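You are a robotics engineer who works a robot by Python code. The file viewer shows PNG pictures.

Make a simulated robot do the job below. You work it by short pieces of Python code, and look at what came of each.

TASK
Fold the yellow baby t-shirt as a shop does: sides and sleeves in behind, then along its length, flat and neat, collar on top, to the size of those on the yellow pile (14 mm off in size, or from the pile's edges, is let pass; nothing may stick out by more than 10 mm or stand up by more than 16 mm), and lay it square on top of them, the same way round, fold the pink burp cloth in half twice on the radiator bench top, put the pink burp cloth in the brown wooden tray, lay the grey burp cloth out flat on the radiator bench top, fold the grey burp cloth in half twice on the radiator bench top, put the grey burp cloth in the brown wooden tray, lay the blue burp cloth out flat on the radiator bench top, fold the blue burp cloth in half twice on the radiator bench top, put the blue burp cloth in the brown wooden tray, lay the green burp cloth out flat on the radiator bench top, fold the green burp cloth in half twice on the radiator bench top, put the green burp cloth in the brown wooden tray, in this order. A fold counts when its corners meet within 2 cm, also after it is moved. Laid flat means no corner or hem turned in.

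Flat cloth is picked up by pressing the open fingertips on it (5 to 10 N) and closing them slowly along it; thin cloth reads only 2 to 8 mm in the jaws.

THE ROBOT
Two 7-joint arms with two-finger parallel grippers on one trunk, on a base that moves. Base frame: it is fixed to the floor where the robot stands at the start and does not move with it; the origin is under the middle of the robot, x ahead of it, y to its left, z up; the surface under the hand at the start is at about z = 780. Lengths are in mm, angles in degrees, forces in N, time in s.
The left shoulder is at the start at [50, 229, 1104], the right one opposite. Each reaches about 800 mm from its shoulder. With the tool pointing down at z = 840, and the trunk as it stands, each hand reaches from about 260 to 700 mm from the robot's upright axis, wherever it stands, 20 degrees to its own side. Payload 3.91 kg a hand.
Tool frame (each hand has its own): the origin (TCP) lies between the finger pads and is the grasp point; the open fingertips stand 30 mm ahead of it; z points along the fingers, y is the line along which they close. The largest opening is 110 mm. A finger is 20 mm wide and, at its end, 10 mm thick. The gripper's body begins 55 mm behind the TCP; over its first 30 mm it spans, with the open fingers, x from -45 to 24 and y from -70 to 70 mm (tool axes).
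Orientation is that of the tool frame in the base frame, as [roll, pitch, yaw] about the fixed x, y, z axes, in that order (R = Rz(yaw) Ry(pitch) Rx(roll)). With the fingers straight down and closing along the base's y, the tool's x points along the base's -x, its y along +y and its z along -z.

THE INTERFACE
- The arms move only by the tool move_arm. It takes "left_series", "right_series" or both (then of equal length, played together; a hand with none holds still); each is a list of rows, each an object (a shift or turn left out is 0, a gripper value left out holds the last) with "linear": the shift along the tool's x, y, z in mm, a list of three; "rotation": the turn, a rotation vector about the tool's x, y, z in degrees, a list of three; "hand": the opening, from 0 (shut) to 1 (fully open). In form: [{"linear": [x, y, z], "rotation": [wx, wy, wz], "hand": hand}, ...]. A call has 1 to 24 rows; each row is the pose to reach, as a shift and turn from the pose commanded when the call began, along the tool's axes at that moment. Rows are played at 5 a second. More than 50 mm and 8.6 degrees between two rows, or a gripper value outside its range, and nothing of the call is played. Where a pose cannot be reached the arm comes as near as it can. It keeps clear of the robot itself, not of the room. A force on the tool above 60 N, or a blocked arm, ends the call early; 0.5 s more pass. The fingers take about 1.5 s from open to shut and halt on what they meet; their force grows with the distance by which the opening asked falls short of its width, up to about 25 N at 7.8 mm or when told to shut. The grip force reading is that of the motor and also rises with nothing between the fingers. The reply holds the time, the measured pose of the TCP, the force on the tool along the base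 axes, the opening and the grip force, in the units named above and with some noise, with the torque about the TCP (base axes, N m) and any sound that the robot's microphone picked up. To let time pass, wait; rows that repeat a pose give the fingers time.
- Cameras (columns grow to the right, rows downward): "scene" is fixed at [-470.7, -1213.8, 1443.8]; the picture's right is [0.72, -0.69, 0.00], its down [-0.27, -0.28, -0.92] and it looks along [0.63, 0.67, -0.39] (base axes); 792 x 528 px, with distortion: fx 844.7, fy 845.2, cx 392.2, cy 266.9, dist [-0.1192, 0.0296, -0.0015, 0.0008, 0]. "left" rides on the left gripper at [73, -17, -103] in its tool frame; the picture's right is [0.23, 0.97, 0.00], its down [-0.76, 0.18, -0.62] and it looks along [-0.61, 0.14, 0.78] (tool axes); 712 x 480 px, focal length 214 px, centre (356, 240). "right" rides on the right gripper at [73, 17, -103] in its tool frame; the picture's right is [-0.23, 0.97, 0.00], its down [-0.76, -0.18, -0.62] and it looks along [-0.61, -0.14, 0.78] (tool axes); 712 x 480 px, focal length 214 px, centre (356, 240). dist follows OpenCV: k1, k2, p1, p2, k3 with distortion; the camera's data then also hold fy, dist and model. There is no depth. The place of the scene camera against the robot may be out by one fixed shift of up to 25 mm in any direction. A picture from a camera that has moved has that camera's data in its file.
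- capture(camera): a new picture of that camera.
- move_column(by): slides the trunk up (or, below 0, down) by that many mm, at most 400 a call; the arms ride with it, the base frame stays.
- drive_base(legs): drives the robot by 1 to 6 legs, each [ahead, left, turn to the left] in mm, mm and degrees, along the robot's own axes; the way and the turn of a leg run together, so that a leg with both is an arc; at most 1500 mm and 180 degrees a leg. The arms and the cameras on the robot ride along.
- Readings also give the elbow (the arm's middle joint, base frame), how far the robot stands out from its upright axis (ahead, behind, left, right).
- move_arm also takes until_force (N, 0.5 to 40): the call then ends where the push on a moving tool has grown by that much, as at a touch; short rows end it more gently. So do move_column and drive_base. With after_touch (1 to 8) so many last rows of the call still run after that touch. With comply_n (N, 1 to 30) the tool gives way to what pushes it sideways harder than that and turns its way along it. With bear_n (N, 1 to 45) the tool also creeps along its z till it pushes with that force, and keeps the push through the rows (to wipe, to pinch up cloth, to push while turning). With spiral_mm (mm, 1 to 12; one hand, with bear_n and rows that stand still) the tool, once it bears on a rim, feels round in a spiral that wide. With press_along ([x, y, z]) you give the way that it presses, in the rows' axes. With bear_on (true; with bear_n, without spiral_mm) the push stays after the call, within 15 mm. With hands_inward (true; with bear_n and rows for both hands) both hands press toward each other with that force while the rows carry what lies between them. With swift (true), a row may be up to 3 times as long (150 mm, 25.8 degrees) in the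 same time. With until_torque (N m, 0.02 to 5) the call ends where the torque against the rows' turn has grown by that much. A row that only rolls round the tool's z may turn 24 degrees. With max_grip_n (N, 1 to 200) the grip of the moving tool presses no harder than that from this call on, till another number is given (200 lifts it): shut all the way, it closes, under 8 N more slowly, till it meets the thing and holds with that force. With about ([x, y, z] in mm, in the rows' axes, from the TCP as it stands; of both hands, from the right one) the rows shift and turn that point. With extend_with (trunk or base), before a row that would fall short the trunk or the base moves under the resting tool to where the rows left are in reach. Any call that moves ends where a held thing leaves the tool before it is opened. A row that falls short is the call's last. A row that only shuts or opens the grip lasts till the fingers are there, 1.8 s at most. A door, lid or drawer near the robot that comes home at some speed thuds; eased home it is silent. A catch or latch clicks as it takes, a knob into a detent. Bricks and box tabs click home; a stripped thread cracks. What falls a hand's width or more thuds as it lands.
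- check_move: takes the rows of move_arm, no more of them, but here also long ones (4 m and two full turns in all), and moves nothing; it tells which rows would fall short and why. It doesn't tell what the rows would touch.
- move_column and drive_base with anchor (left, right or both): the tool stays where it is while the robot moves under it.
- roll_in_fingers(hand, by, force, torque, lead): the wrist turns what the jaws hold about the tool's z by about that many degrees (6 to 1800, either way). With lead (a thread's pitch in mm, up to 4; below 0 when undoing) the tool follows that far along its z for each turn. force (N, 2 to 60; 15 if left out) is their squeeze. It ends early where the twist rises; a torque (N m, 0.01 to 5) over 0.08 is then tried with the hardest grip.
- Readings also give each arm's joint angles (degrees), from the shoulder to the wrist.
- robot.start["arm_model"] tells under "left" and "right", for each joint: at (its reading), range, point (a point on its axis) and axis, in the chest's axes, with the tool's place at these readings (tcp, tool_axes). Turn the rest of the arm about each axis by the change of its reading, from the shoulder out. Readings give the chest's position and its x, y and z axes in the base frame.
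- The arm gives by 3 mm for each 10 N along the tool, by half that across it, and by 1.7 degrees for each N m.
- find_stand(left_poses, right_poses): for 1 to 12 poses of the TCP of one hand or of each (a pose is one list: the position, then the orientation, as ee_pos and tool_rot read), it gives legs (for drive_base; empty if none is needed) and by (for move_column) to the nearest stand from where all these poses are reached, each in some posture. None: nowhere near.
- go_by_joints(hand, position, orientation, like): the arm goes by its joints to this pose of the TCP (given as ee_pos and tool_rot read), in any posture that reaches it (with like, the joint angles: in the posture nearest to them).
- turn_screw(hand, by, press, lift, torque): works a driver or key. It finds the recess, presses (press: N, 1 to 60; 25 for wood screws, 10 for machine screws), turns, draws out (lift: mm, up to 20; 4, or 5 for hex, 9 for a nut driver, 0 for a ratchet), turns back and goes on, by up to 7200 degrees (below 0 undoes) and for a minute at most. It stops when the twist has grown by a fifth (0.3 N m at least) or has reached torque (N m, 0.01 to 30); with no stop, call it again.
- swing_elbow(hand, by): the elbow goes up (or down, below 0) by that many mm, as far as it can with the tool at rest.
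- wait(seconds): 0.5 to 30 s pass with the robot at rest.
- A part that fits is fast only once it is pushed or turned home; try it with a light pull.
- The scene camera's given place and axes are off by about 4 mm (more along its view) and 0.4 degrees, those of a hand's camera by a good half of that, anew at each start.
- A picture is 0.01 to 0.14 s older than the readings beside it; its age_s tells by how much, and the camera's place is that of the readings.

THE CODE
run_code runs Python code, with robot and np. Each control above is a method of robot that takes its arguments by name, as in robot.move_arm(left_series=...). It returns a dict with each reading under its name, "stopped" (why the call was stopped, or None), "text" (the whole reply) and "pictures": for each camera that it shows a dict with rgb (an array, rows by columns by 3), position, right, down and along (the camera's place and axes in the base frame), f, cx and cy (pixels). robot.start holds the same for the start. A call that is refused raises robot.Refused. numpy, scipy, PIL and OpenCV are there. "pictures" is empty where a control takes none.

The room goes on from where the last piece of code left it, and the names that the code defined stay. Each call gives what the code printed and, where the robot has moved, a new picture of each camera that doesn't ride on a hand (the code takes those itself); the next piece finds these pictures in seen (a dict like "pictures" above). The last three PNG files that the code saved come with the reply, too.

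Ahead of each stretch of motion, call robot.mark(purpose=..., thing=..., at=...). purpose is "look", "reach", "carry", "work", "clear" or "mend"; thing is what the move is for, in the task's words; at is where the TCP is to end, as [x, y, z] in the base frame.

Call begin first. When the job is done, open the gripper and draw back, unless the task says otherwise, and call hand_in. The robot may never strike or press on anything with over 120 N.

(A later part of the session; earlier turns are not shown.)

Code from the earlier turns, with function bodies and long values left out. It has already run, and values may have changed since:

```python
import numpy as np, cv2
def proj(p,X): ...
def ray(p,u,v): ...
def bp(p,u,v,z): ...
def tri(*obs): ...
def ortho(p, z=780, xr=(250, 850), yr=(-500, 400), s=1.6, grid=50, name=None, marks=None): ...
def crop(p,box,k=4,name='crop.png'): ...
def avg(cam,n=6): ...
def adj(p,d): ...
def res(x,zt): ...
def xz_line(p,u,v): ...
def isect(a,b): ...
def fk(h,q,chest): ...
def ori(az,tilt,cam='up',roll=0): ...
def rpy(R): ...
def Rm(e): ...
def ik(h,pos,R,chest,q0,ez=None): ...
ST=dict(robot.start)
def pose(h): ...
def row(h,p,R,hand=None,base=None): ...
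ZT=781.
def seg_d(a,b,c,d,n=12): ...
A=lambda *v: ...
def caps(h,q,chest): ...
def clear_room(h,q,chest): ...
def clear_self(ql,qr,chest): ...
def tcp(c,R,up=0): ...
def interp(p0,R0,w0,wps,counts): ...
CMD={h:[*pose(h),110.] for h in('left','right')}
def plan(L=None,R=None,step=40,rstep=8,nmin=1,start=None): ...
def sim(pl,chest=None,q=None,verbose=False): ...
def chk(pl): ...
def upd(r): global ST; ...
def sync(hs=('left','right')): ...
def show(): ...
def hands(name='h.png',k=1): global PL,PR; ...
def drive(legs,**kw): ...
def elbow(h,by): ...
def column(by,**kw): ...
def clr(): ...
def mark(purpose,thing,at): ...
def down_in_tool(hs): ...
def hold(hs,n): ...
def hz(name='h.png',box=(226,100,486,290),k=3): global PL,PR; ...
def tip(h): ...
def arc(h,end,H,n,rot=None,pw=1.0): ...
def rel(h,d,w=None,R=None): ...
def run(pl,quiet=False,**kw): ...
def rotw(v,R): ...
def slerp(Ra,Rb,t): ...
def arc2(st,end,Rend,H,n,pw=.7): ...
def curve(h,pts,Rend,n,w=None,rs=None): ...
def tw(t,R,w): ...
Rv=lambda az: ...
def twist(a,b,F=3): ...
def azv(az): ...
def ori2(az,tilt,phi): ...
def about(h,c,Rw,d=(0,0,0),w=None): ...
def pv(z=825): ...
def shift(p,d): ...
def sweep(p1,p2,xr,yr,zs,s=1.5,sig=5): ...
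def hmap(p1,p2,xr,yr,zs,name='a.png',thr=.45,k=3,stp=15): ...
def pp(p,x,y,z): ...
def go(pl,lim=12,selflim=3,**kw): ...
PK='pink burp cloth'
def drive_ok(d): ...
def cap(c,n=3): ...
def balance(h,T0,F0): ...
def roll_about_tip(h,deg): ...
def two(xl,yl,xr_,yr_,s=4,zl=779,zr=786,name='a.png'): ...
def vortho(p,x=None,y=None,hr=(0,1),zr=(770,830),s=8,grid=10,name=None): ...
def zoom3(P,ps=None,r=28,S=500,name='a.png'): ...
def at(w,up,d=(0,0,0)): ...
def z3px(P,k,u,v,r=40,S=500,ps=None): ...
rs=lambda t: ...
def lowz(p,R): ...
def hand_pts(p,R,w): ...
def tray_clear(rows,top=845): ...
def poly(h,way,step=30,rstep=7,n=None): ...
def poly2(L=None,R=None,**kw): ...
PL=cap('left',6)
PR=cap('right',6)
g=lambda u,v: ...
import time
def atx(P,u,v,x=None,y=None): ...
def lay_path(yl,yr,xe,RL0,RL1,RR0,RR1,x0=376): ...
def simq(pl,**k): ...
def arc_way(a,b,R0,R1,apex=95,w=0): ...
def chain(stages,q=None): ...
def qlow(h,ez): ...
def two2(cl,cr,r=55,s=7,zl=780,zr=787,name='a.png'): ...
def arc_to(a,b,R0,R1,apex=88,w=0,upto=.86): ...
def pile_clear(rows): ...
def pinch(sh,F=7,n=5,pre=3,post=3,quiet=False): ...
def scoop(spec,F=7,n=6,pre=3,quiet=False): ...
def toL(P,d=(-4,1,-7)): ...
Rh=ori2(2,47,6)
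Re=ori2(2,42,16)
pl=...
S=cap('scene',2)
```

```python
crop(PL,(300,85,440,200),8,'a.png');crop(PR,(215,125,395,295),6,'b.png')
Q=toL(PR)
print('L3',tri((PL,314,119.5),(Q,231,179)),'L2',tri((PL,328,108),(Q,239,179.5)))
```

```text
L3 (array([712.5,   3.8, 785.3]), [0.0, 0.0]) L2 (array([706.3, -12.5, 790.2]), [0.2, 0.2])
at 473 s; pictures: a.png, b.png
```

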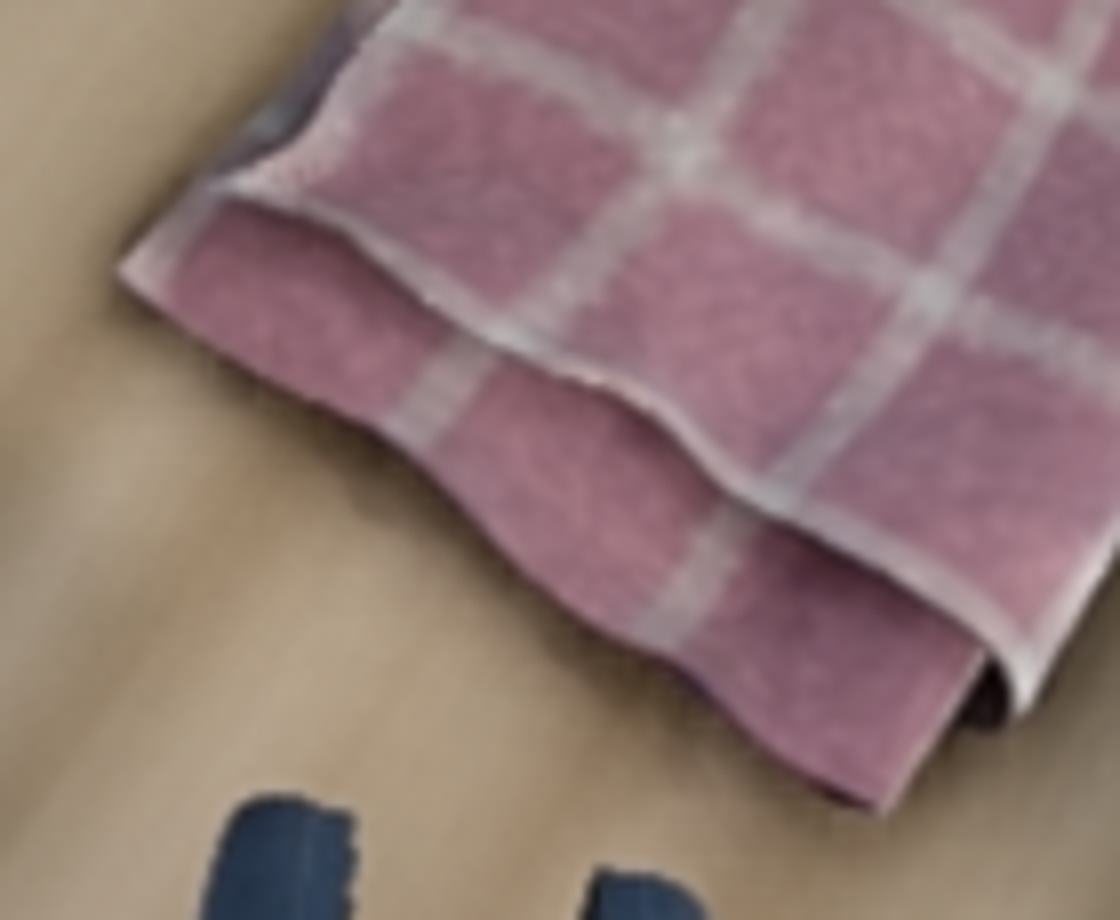

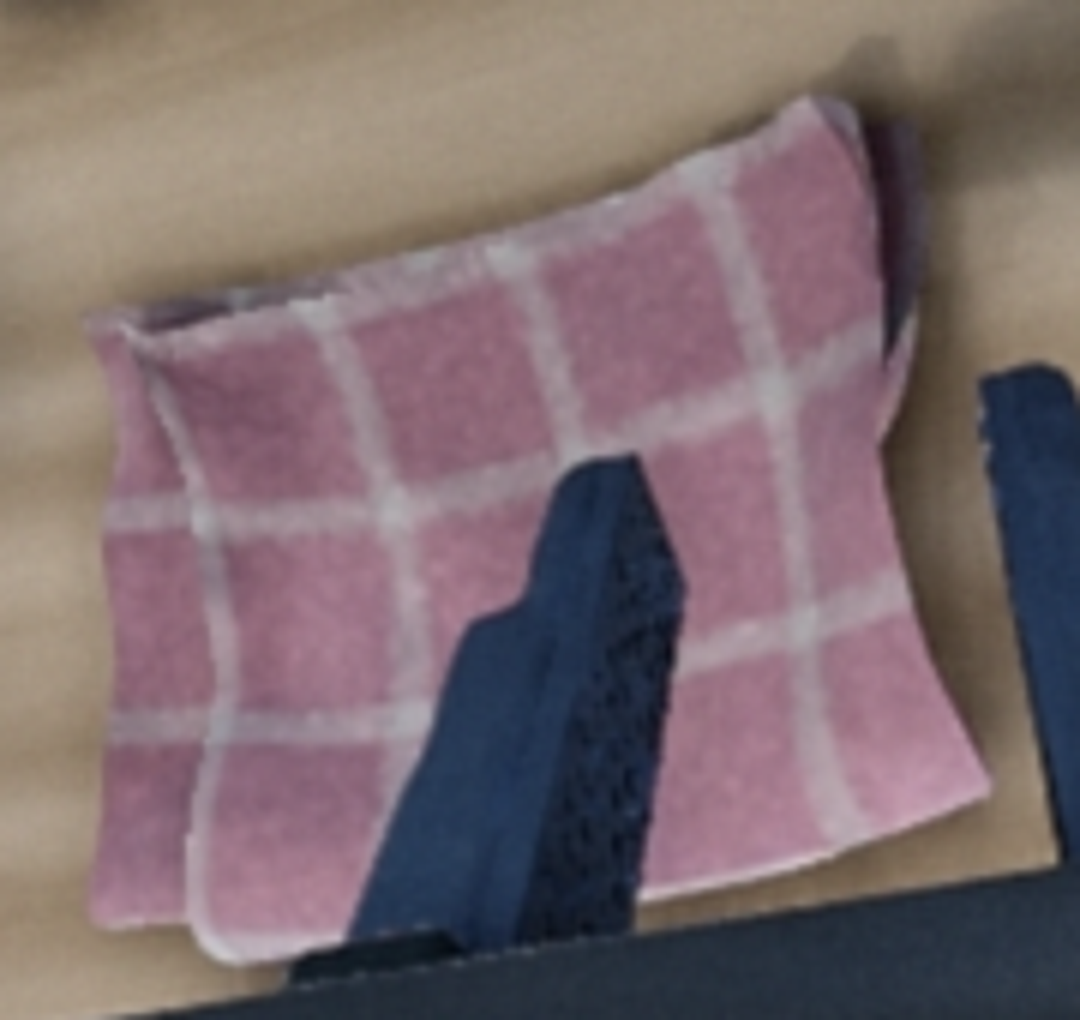

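```python
RL_=ori2(-86,44,-8);RR_=ori2(88,44,4)
pL=tcp((700,-28),RL_,30);pR=tcp((706,-128),RR_,38)
pl=poly2(L=[(pL+30*RL_[:,2],RL_,26)],R=[((690,-160,850),ori(45,44),30),(pR+30*RR_[:,2],RR_,28)],step=34)
print(tray_clear(pl['right']),pile_clear(pl['left']))
mark('mend',PK,pL)
go(pl)
hands();two2((690,-25),(695,-130),zl=786,zr=795)
```

```text
(np.float64(9.8), 12, [775.0, -216.0, 849.0]) 42.7
{'left': (62, 'wrist', 'lstrut'), 'right': (52, 'fore', 'rstrut'), 'self': (59, 'fing', 'fing')}
  reply: ['stops so far: 1']
t 476.7 stopped None base [99.8, -89.9, -0.0] chest [99.3, -89.4, 1110.5]
  left [702.8, -11.8, 838.7] [169.2, -43.8, -78.4] F [0.1, -0.4, 0.2] w 24.5 g 0.1 elb [432.0, 225.0, 1013.9] q [70, 19, -73, 45, -66, 72, -69] err [0.1 0.9 0.8]
  right [708.1, -143.1, 845.6] [-174.2, -44.2, 83.9] F [-0.4, -0.3, -0.6] w 28.8 g 0.0 elb [442.0, -393.0, 1038.0] q [76, 18, -87, 44, -54, 65, -73] err [ 0.7  0.  -0.5]
[(64, 'wrist', 'towel2'), (65, 'fore', 'rstrut')] (59, 'fing', 'fing')
cams [735.  13. 960.] [ 736. -164.  968.] tips [701.2 -33.7 816.5] [ 706.6 -122.3  824.5]
at 477 s; pictures: scene, h.png, a.png
```

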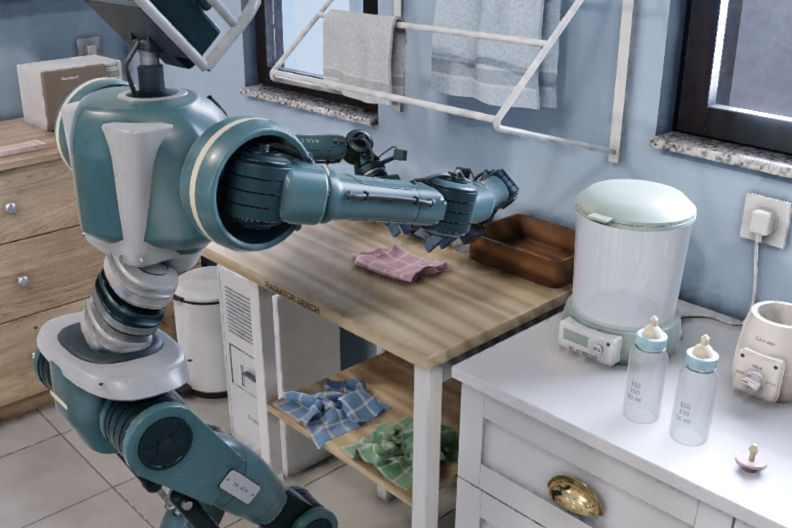

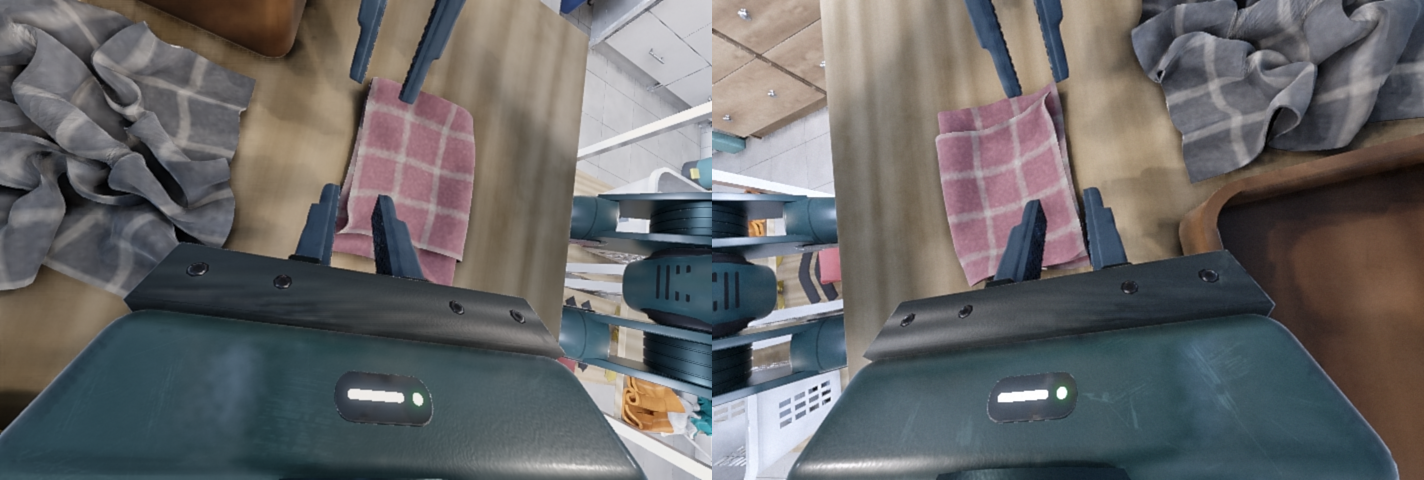

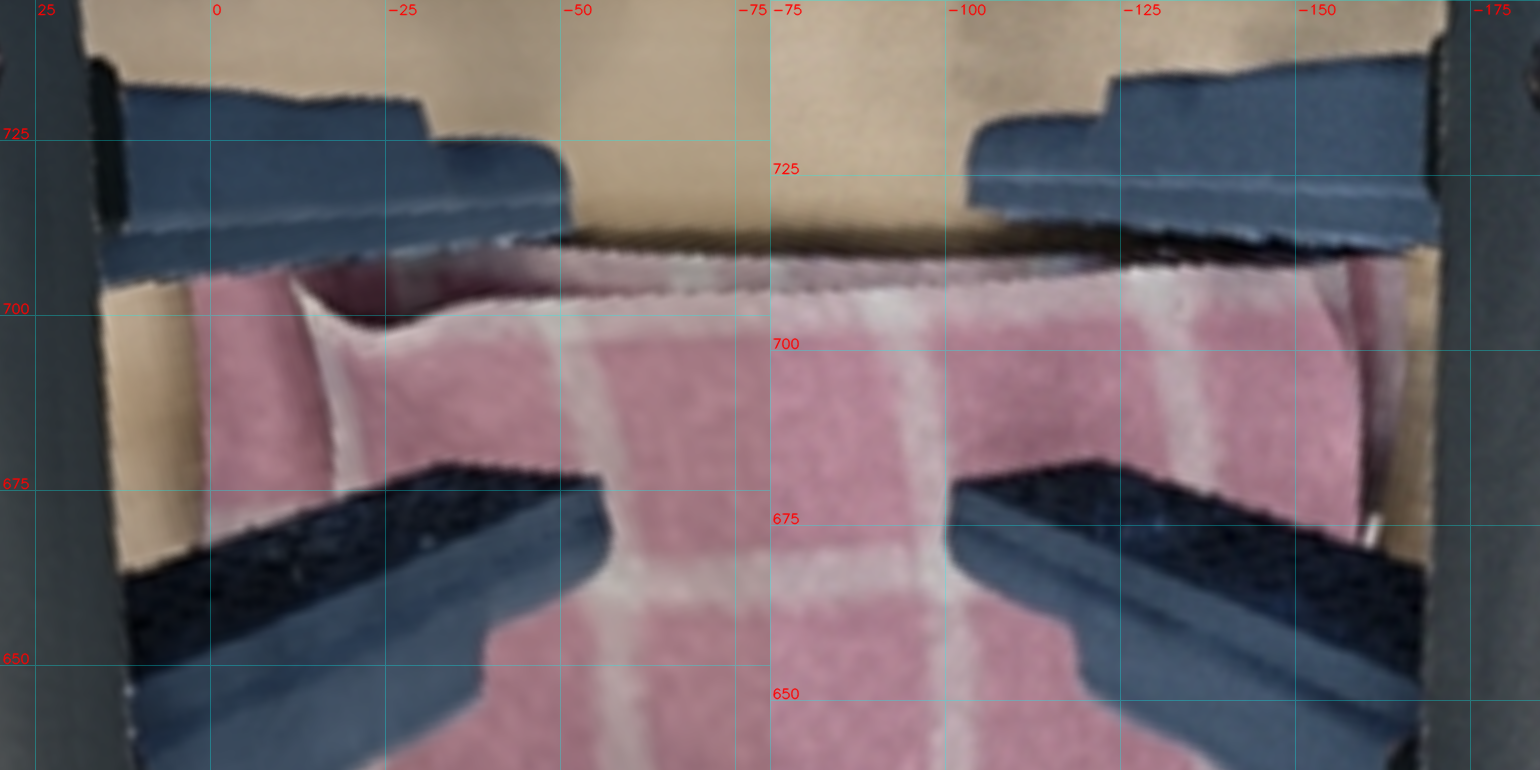

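```python
RR_=ori2(77,44,3)
pL=tcp((700,-27),RL_,6);pR=tcp((703,-128),RR_,16)
pl=plan(L=[(pL,RL_,26)],R=[(pR,RR_,26)],step=12)
print(tray_clear(pl['right']),tray_clear([(pR-A(0,0,6),RR_,26)]))
mark('mend',PK,pL)
go(pl,quiet=True)
scoop({'left':(-86,44,-8,-7,azv(184),.5),'right':(77,44,3,3,azv(167),.5)},F=5,n=5,pre=3)
print(tip('left'),tip('right'));hz()
```

```text
(np.float64(15.2), 0, [769.0, -213.0, 849.0]) (np.float64(23.1), 0, [761.0, -200.0, 850.0])
{'left': (72, 'wrist', 'towel2'), 'right': (69, 'fore', 'rstrut'), 'self': (59, 'fing', 'fing')}
  reply: ['stops so far: 1']
  reply: ['stops so far: 1']
t 480.1 stopped None base [99.9, -89.9, -0.0] chest [98.7, -89.3, 1110.6]
  left [690.6, -11.9, 805.1] [170.5, -44.0, -79.2] F [1.5, -0.4, 4.7] w 7.0 g 3.7 elb [423.2, 231.0, 995.8] q [66, 20, -73, 47, -67, 68, -71] err [0. 0. 0.]
  right [690.1, -140.2, 815.2] [-175.7, -44.3, 74.0] F [0.9, 0.3, 5.4] w 8.0 g 4.8 elb [425.8, -433.1, 1027.0] q [73, 25, -91, 62, -60, 48, -58] err [0. 0. 0.]
[(100, 'wrist', 'towel2'), (90, 'fore', 'rstrut')] (56, 'fing', 'fing')
[689.58770074 -33.01768468 783.81576537] [ 693.69679829 -119.49588966  793.78965537]
at 480 s; pictures: scene, h.png
```

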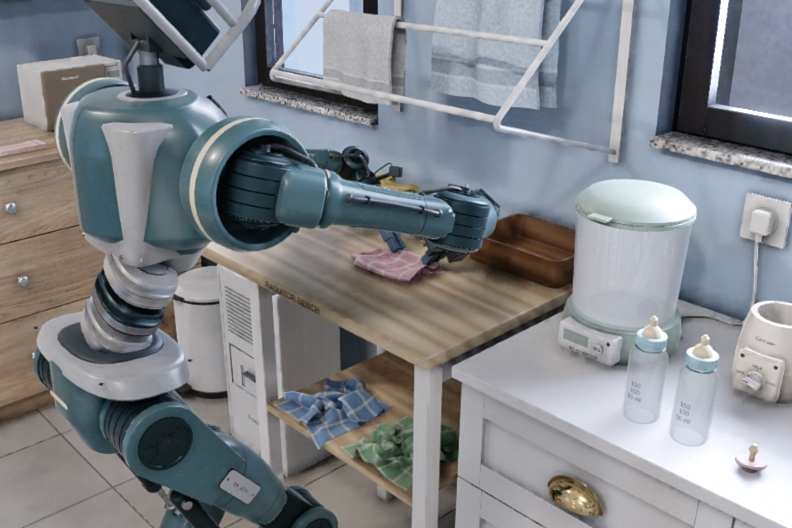

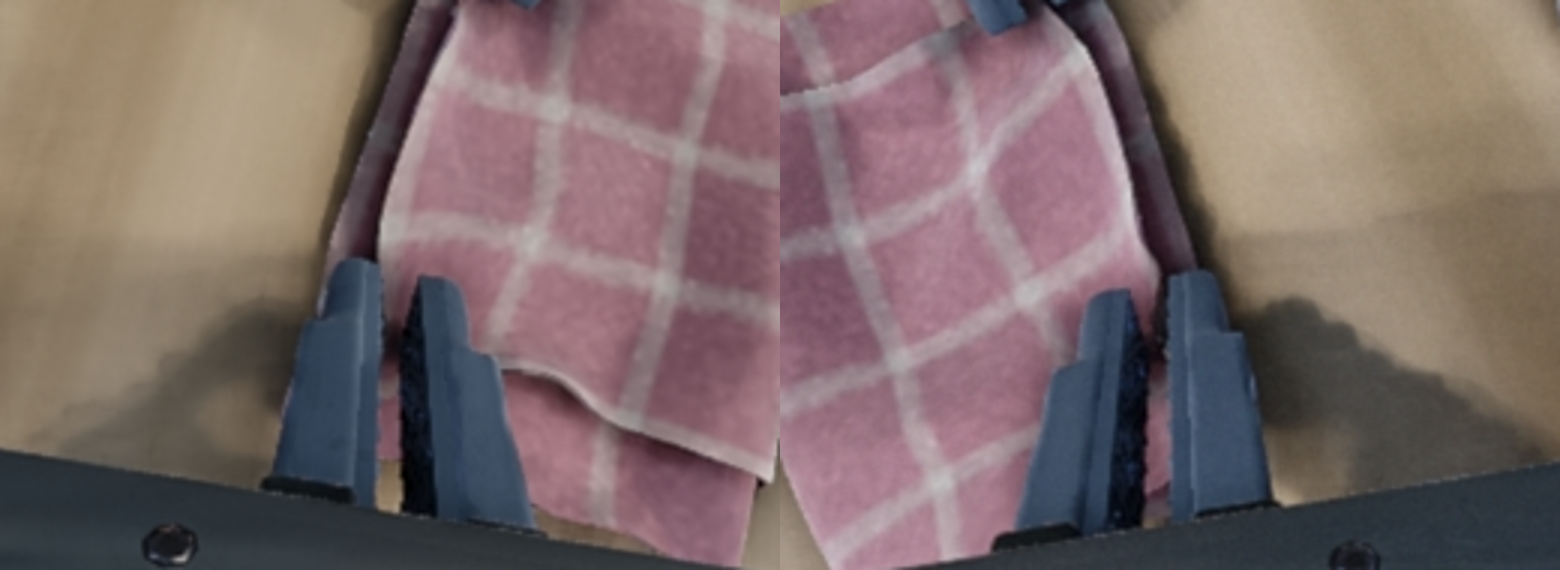

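```python
r=robot.wait(seconds=0.5);upd(r);show()
hands();two2((690,-25),(695,-130),r=45,s=8,zl=783,zr=791)
```

```text
t 480.6 stopped None base [99.9, -89.9, -0.0] chest [98.7, -89.3, 1110.6]
  left [690.6, -11.9, 805.1] [170.5, -44.0, -79.2] F [1.5, -0.3, 4.6] w 7.0 g 3.5 elb [423.2, 231.0, 995.8] q [66, 20, -73, 47, -67, 68, -71] err [0. 0. 0.]
  right [690.1, -140.2, 815.2] [-175.6, -44.4, 74.0] F [0.9, 0.3, 5.4] w 8.0 g 5.0 elb [425.8, -433.1, 1027.0] q [73, 25, -91, 62, -60, 48, -58] err [0. 0. 0.]
cams [721.  12. 927.] [ 712. -166.  938.] tips [689.6 -33.  783.8] [ 693.7 -119.5  793.8]
at 481 s; pictures: scene, h.png, a.png
```

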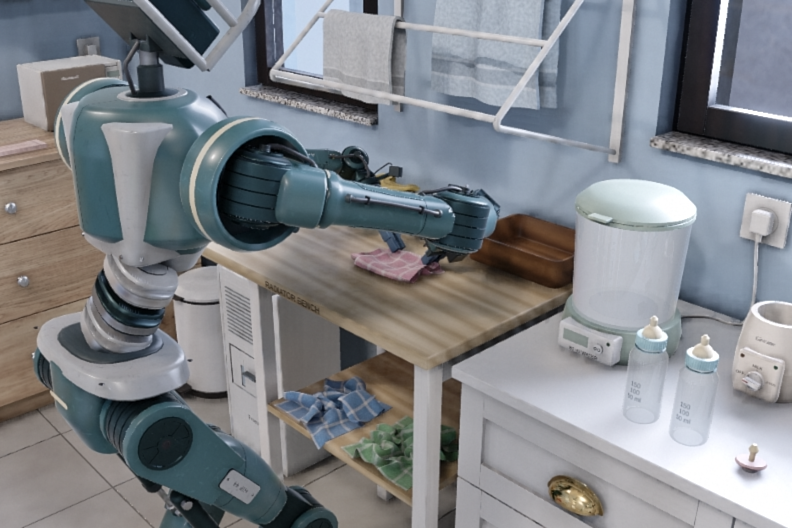

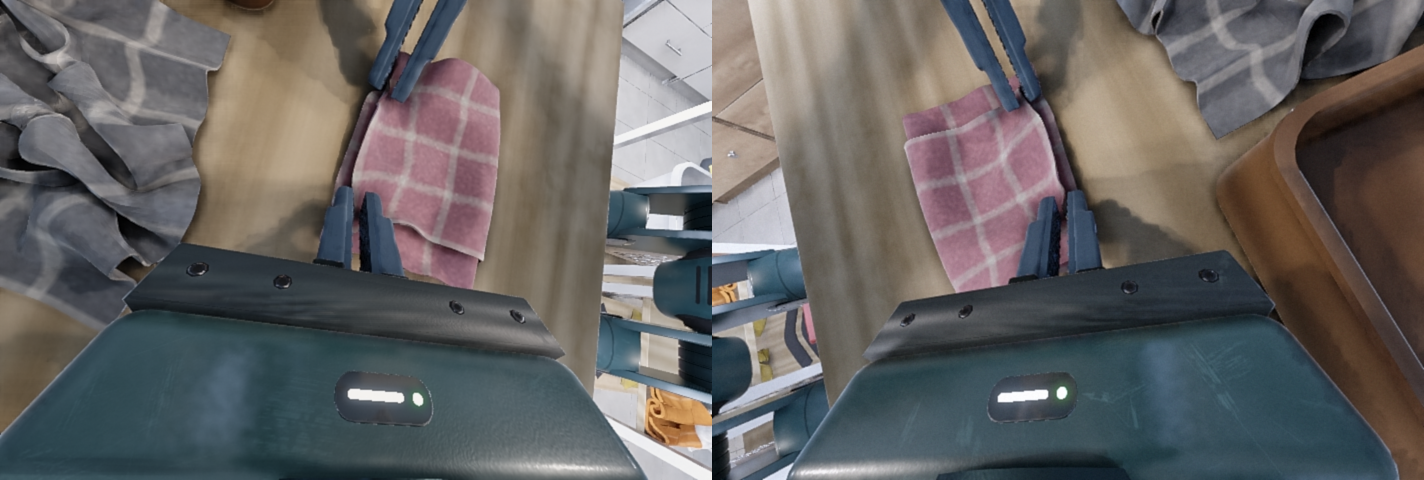

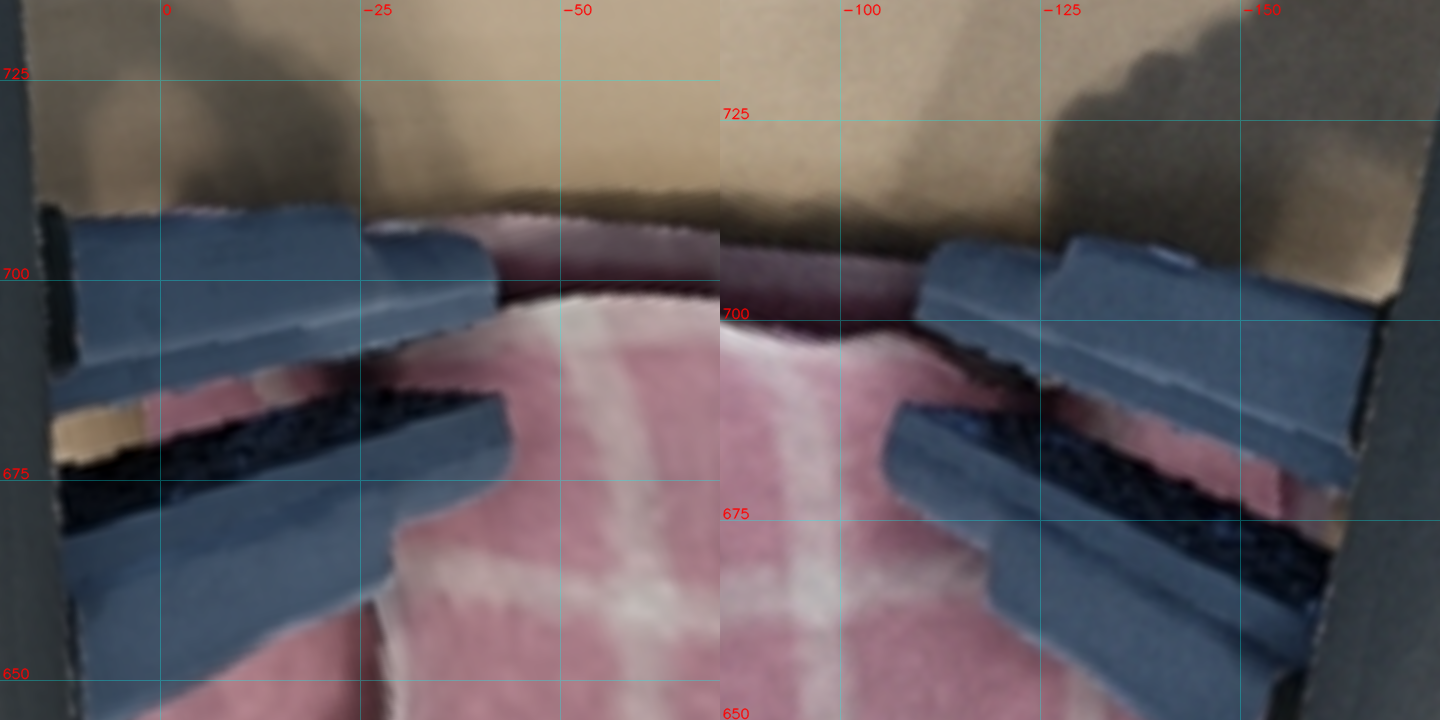

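```python
RLn=ori2(-4,42,0)
pL=tcp((700,-21),RLn,8)
t0=tip('left');R0=CMD['left'][1]
Lrows=poly('left',[(t0+A(0,0,4),R0,22),(t0+A(4,4,26),slerp(R0,RLn,.25),28),(pL+30*RLn[:,2]+A(0,0,14),slerp(R0,RLn,.9),30),(pL+30*RLn[:,2],RLn,30)],step=20)
p,R,_=CMD['right']
pl={'left':Lrows,'right':[(p,R,0)]*len(Lrows)}
mark('mend',PK,pL)
go(pl)
hands();two2((690,-25),(695,-130),r=45,s=8,zl=782,zr=791)
```

```text
{'left': (90, 'wrist', 'towel2'), 'right': (90, 'fore', 'rstrut'), 'self': (56, 'body', 'body')}
  reply: ['stops so far: 1']
t 483.9 stopped None base [99.9, -89.9, -0.0] chest [99.2, -89.3, 1107.9]
  left [684.7, -20.2, 813.7] [-179.4, -42.2, -4.5] F [-0.2, -0.2, 0.3] w 28.0 g 0.1 elb [416.1, 249.9, 993.0] q [66, 24, -86, 89, -151, 67, 72] err [0. 0. 0.]
  right [690.1, -140.3, 815.2] [-175.6, -44.4, 74.0] F [0.8, 0.1, 5.5] w 8.0 g 4.9 elb [426.0, -432.9, 1025.9] q [74, 26, -91, 62, -60, 48, -58] err [ 0.  -0.1  0. ]
[(128, 'wrist', 'bar'), (91, 'fore', 'rstrut')] (57, 'body', 'body')
cams [669.  -3. 939.] [ 712. -166.  938.] tips [704.8 -21.5 791.5] [ 693.7 -119.5  793.8]
at 484 s; pictures: scene, h.png, a.png
```

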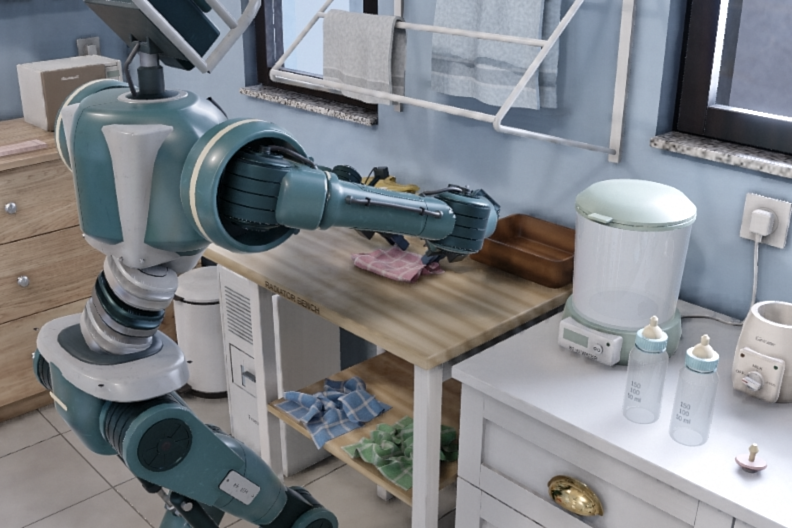

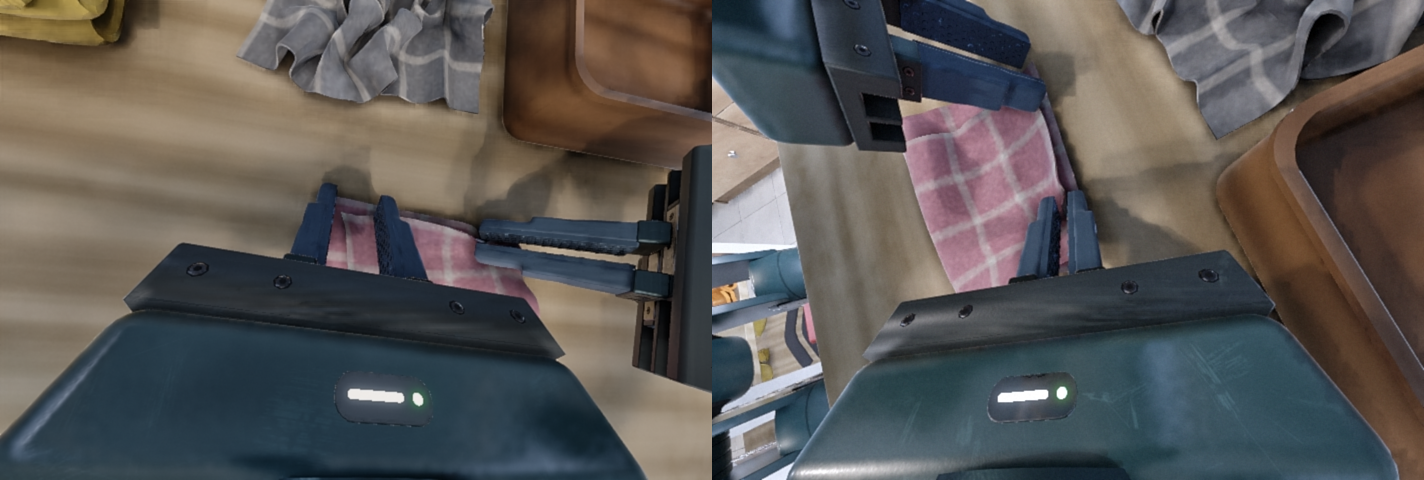

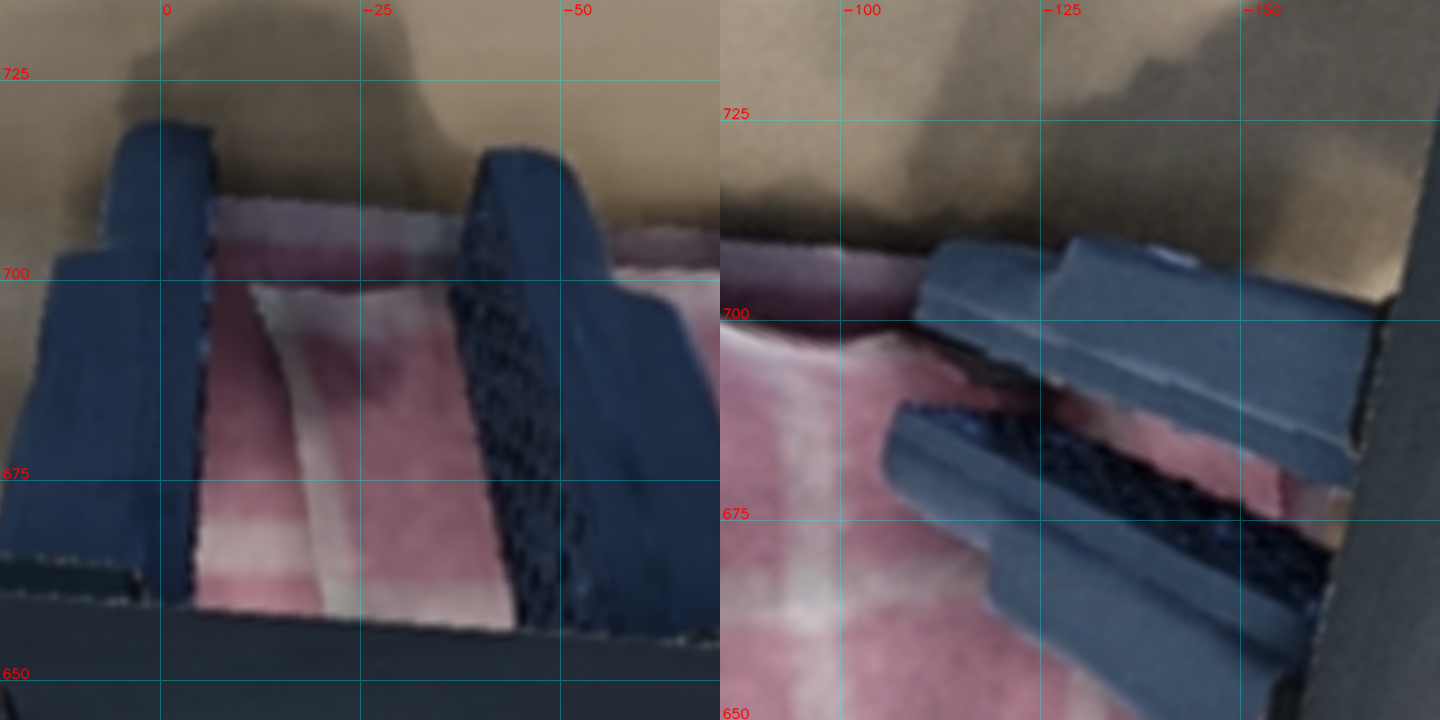

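```python
def pinch(sh,F=7,pre=3,post=2,quiet=False,dw=6.2):
    n=max(int(round(max(CMD[h][2] for h in sh)/dw)),2);pl={}
    for h,d in sh.items():
        p,R,w=CMD[h];d=np.asarray(d,float)
        pl[h]=[(p.copy(),R,w)]*pre+[(p+d*i/n,R,w*(1-i/n)) for i in range(1,n+1)]+[(p+d,R,0)]*post
    r=run(pl,bear_n=F,press_along=down_in_tool(list(sh)),quiet=quiet)
    for h in sh: print(h,'contact z',round(pose(h)[0][2]-tcp((0,0),CMD[h][1])[2]+ZT,1))
    return r
pL=tcp((699,-21),RLn,1)
p,R,_=CMD['right']
mark('mend',PK,pL)
run({'left':[(pL,RLn,30)]*2,'right':[(p,R,5),(p+A(0,0,.8),R,0)]},quiet=True)
pinch({'left':11*azv(-94)},F=6)
hz()
```

```text
reply: ['stops so far: 1', 'stopped in row 1 (right hand): the held thing left the tool; the commanded pose is now the measured one']
  reply: ['stops so far: 1']
t 487.4 stopped None base [99.9, -89.9, -0.0] chest [99.2, -89.3, 1107.8]
  left [684.2, -30.0, 807.1] [-180.0, -42.4, -4.3] F [-0.3, 1.5, 6.0] w 7.5 g 3.3 elb [417.2, 242.1, 988.1] q [66, 23, -86, 88, -152, 66, 72] err [0. 0. 0.]
  right [690.2, -140.5, 817.5] [-175.6, -44.6, 74.0] F [-0.2, -0.3, -0.2] w 5.0 g 0.0 elb [426.0, -433.8, 1026.0] q [74, 26, -91, 62, -60, 48, -58] err [-0.3  0.1  0.5]
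[(135, 'fore', 'bar'), (90, 'fore', 'rstrut')] (47, 'body', 'fing')
left contact z 779.6
at 487 s; pictures: scene, h.png
```

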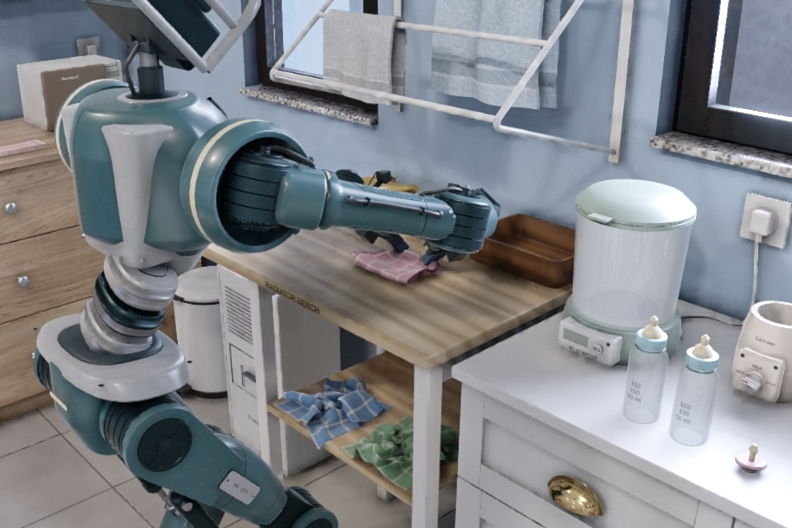

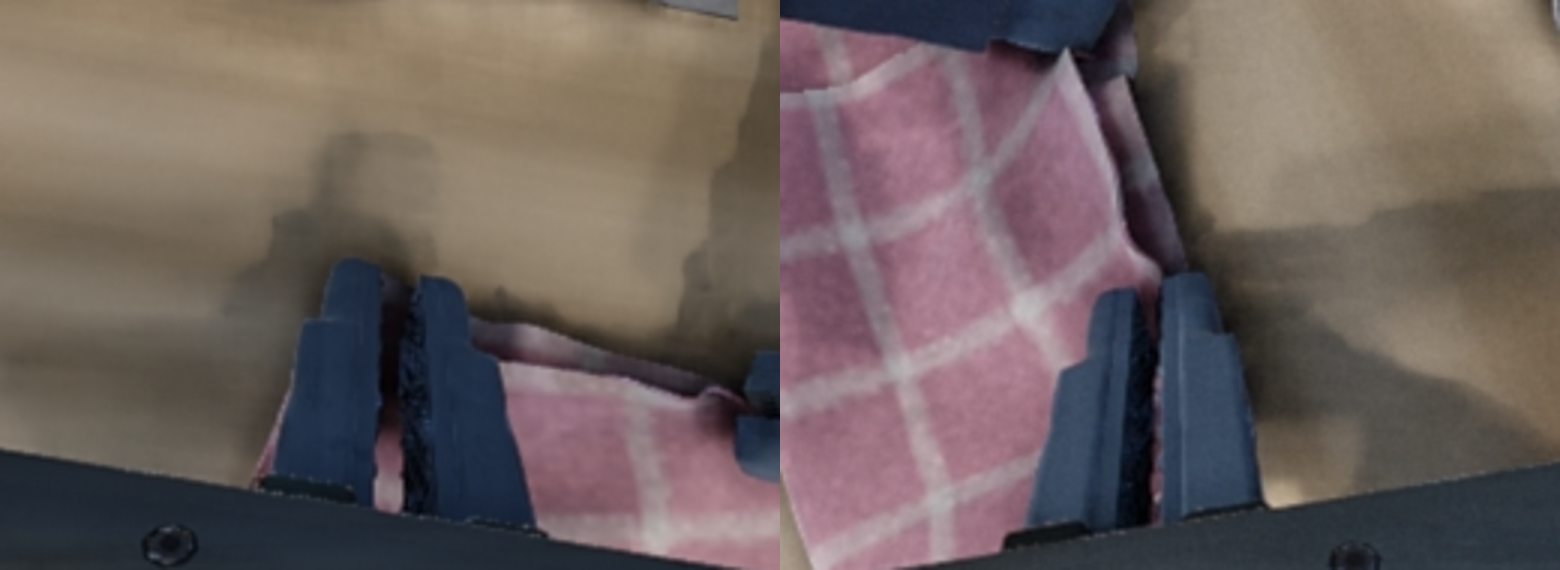

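```python
pl_,Rl_,_=CMD['left'];pr_,Rr_,_=CMD['right']
mark('mend',PK,pl_)
run({'left':[(pl_,Rl_,4),(pl_,Rl_,0),(pl_,Rl_,0)],'right':[(pr_,Rr_,0)]*3})
hz()
```

```text
reply: ['stops so far: 1']
t 489.5 stopped None base [99.9, -89.9, -0.0] chest [99.5, -89.3, 1107.8]
  left [683.5, -29.9, 807.9] [-180.0, -42.6, -4.3] F [0.0, -0.6, 1.8] w 1.8 g 25.1 elb [416.0, 243.0, 988.1] q [66, 23, -86, 88, -153, 66, 72] err [-0.7  0.1  0.8]
  right [690.2, -140.4, 817.4] [-175.6, -44.6, 74.0] F [-0.4, 0.2, 0.5] w 2.2 g 24.6 elb [426.0, -433.8, 1026.0] q [74, 26, -91, 62, -60, 48, -58] err [-0.3  0.2  0.4]
[(135, 'wrist', 'bar'), (90, 'fore', 'rstrut')] (48, 'body', 'body')
at 490 s; pictures: scene, h.png
```

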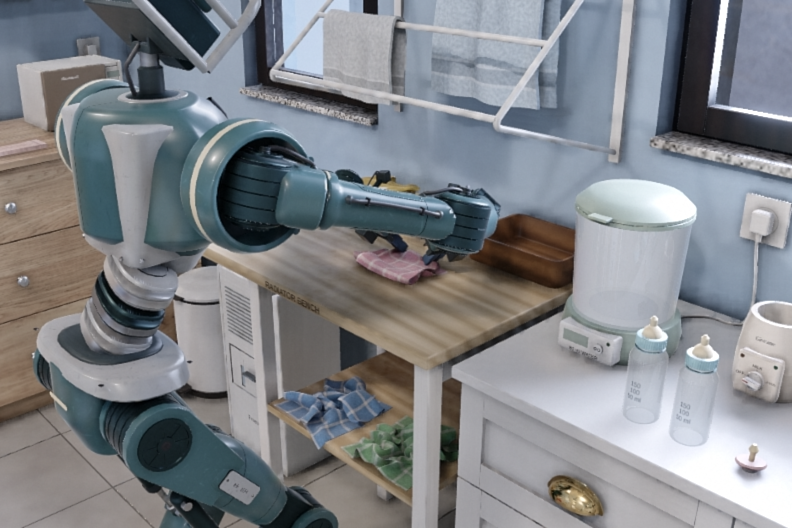

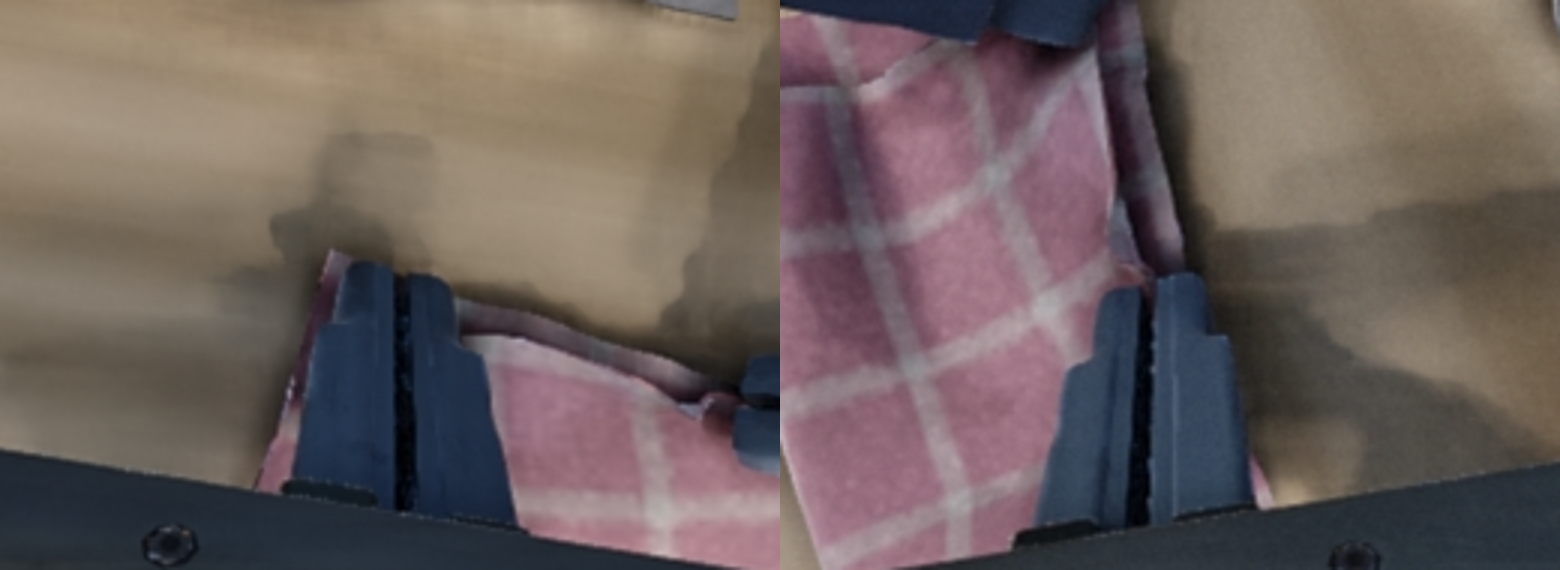

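```python
mark('mend',PK,CMD['left'][0]+A(5,14,6))
pl=plan(L=[rel('left',(0,2,7),0),rel('left',(5,14,7),0)],R=[rel('right',(0,2,6),0),rel('right',(4,13,6),0)],step=5)
go(pl,quiet=True)
RLn=ori2(-4,42,0);t0=tip('left')
mark('mend',PK,CMD['left'][0]+A(0,0,18))
go({'left':poly('left',[(t0+A(0,2,1),RLn,20),(t0+A(0,0,18),RLn,30)],step=10)},quiet=True)
hands();two2((690,-15),(695,-120),r=45,s=8,zl=782,zr=791);show()
```

```text
{'left': (127, 'wrist', 'bar'), 'right': (85, 'fore', 'rstrut'), 'self': (48, 'body', 'body')}
  reply: ['stops so far: 1']
{'left': (111, 'wrist', 'bar'), 'self': (48, 'body', 'body')}
  reply: ['stops so far: 1']
cams [674.   1. 954.] [ 716. -154.  946.] tips [708.6 -18.2 806.8] [ 698.1 -106.8  801.7]
t 492.1 stopped None base [99.9, -89.9, -0.0] chest [99.6, -89.3, 1107.8]
  left [688.9, -16.5, 829.0] [-179.8, -42.1, -4.1] F [-0.4, -0.3, 0.1] w 30.2 g 0.1 elb [416.9, 253.0, 999.0] q [67, 25, -84, 90, -150, 68, 70] err [ 0.3  0.3 -0.1]
  right [694.7, -128.2, 823.1] [-175.6, -44.6, 74.0] F [-0.5, -0.5, -0.4] w 2.0 g 24.6 elb [429.8, -424.2, 1029.1] q [74, 24, -91, 61, -60, 48, -57] err [ 0.2 -0.6  0.1]
at 492 s; pictures: scene, h.png, a.png
```

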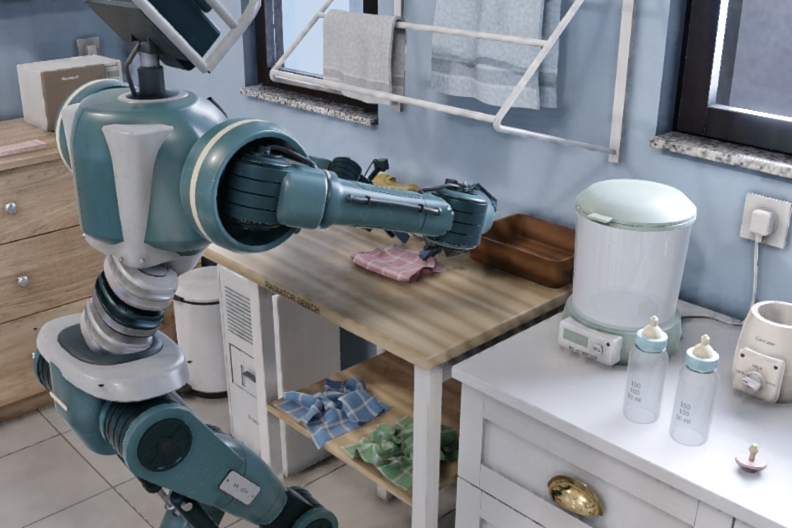

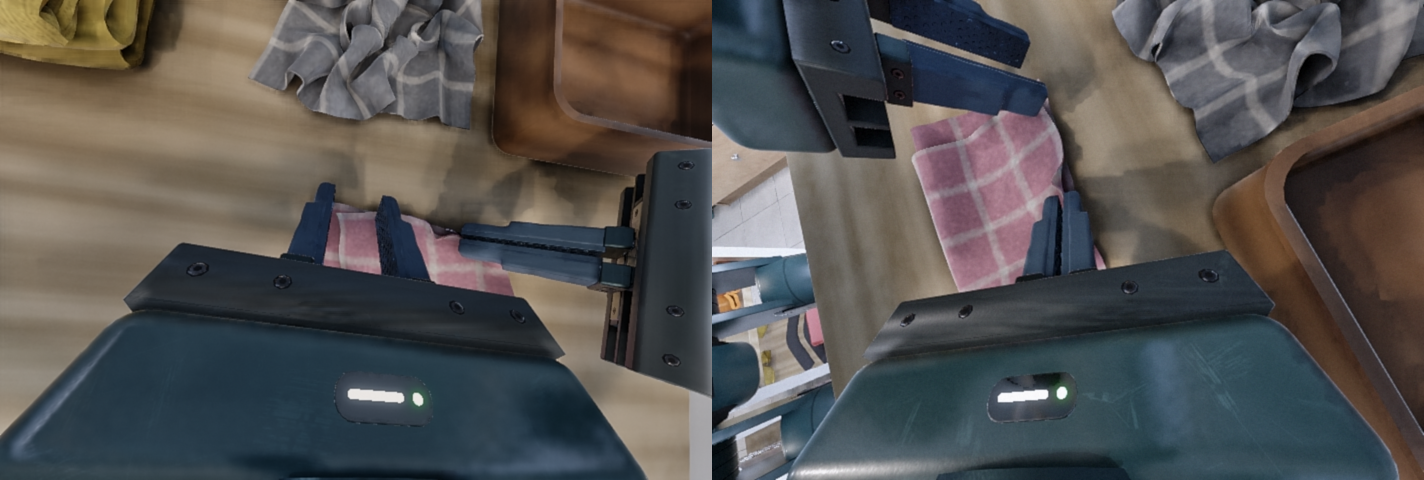

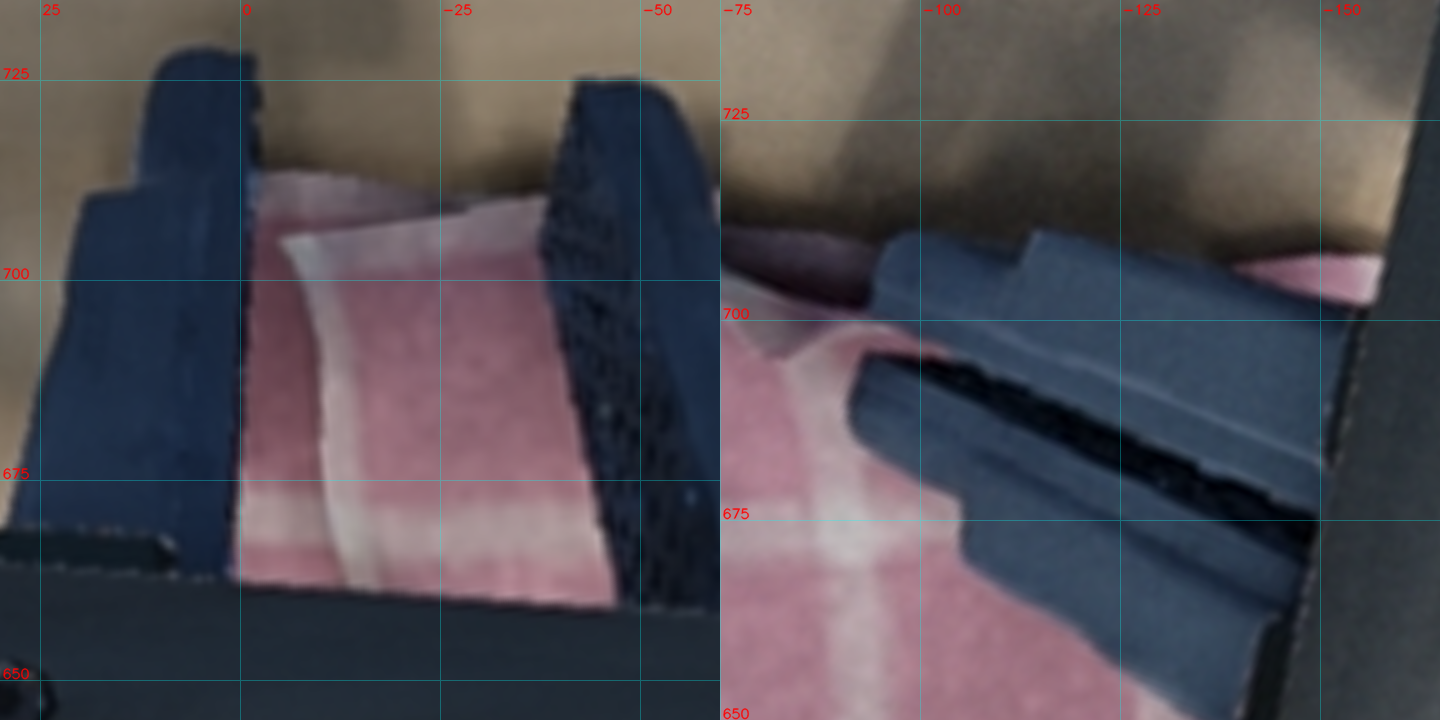

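```python
pL=tcp((703,-20),RLn,3)
mark('mend',PK,pL)
go(plan(L=[(pL,RLn,30)],step=10),quiet=True)
t_=ST['time']
pinch({'left':10*azv(-94)},F=6,post=6)
print(ST['time']-t_);hz()
```

```text
{'left': (120, 'wrist', 'bar'), 'self': (46, 'body', 'fing')}
  reply: ['stops so far: 1']
  reply: ['stops so far: 1']
t 496.1 stopped None base [99.9, -89.9, -0.0] chest [99.3, -89.3, 1107.8]
  left [688.7, -29.0, 806.8] [-179.9, -42.4, -3.9] F [0.3, 0.0, 5.1] w 2.2 g 25.5 elb [417.0, 240.0, 986.1] q [65, 22, -85, 87, -153, 66, 72] err [0. 0. 0.]
  right [694.5, -128.1, 823.3] [-175.6, -44.6, 74.0] F [-0.4, 0.0, -0.4] w 2.0 g 24.7 elb [429.8, -424.2, 1029.1] q [74, 24, -91, 61, -60, 48, -57] err [ 0.  -0.5  0.3]
[(135, 'fore', 'bar'), (86, 'fore', 'rstrut')] (37, 'body', 'body')
left contact z 779.3
3.1000000000000227
at 496 s; pictures: scene, h.png
```

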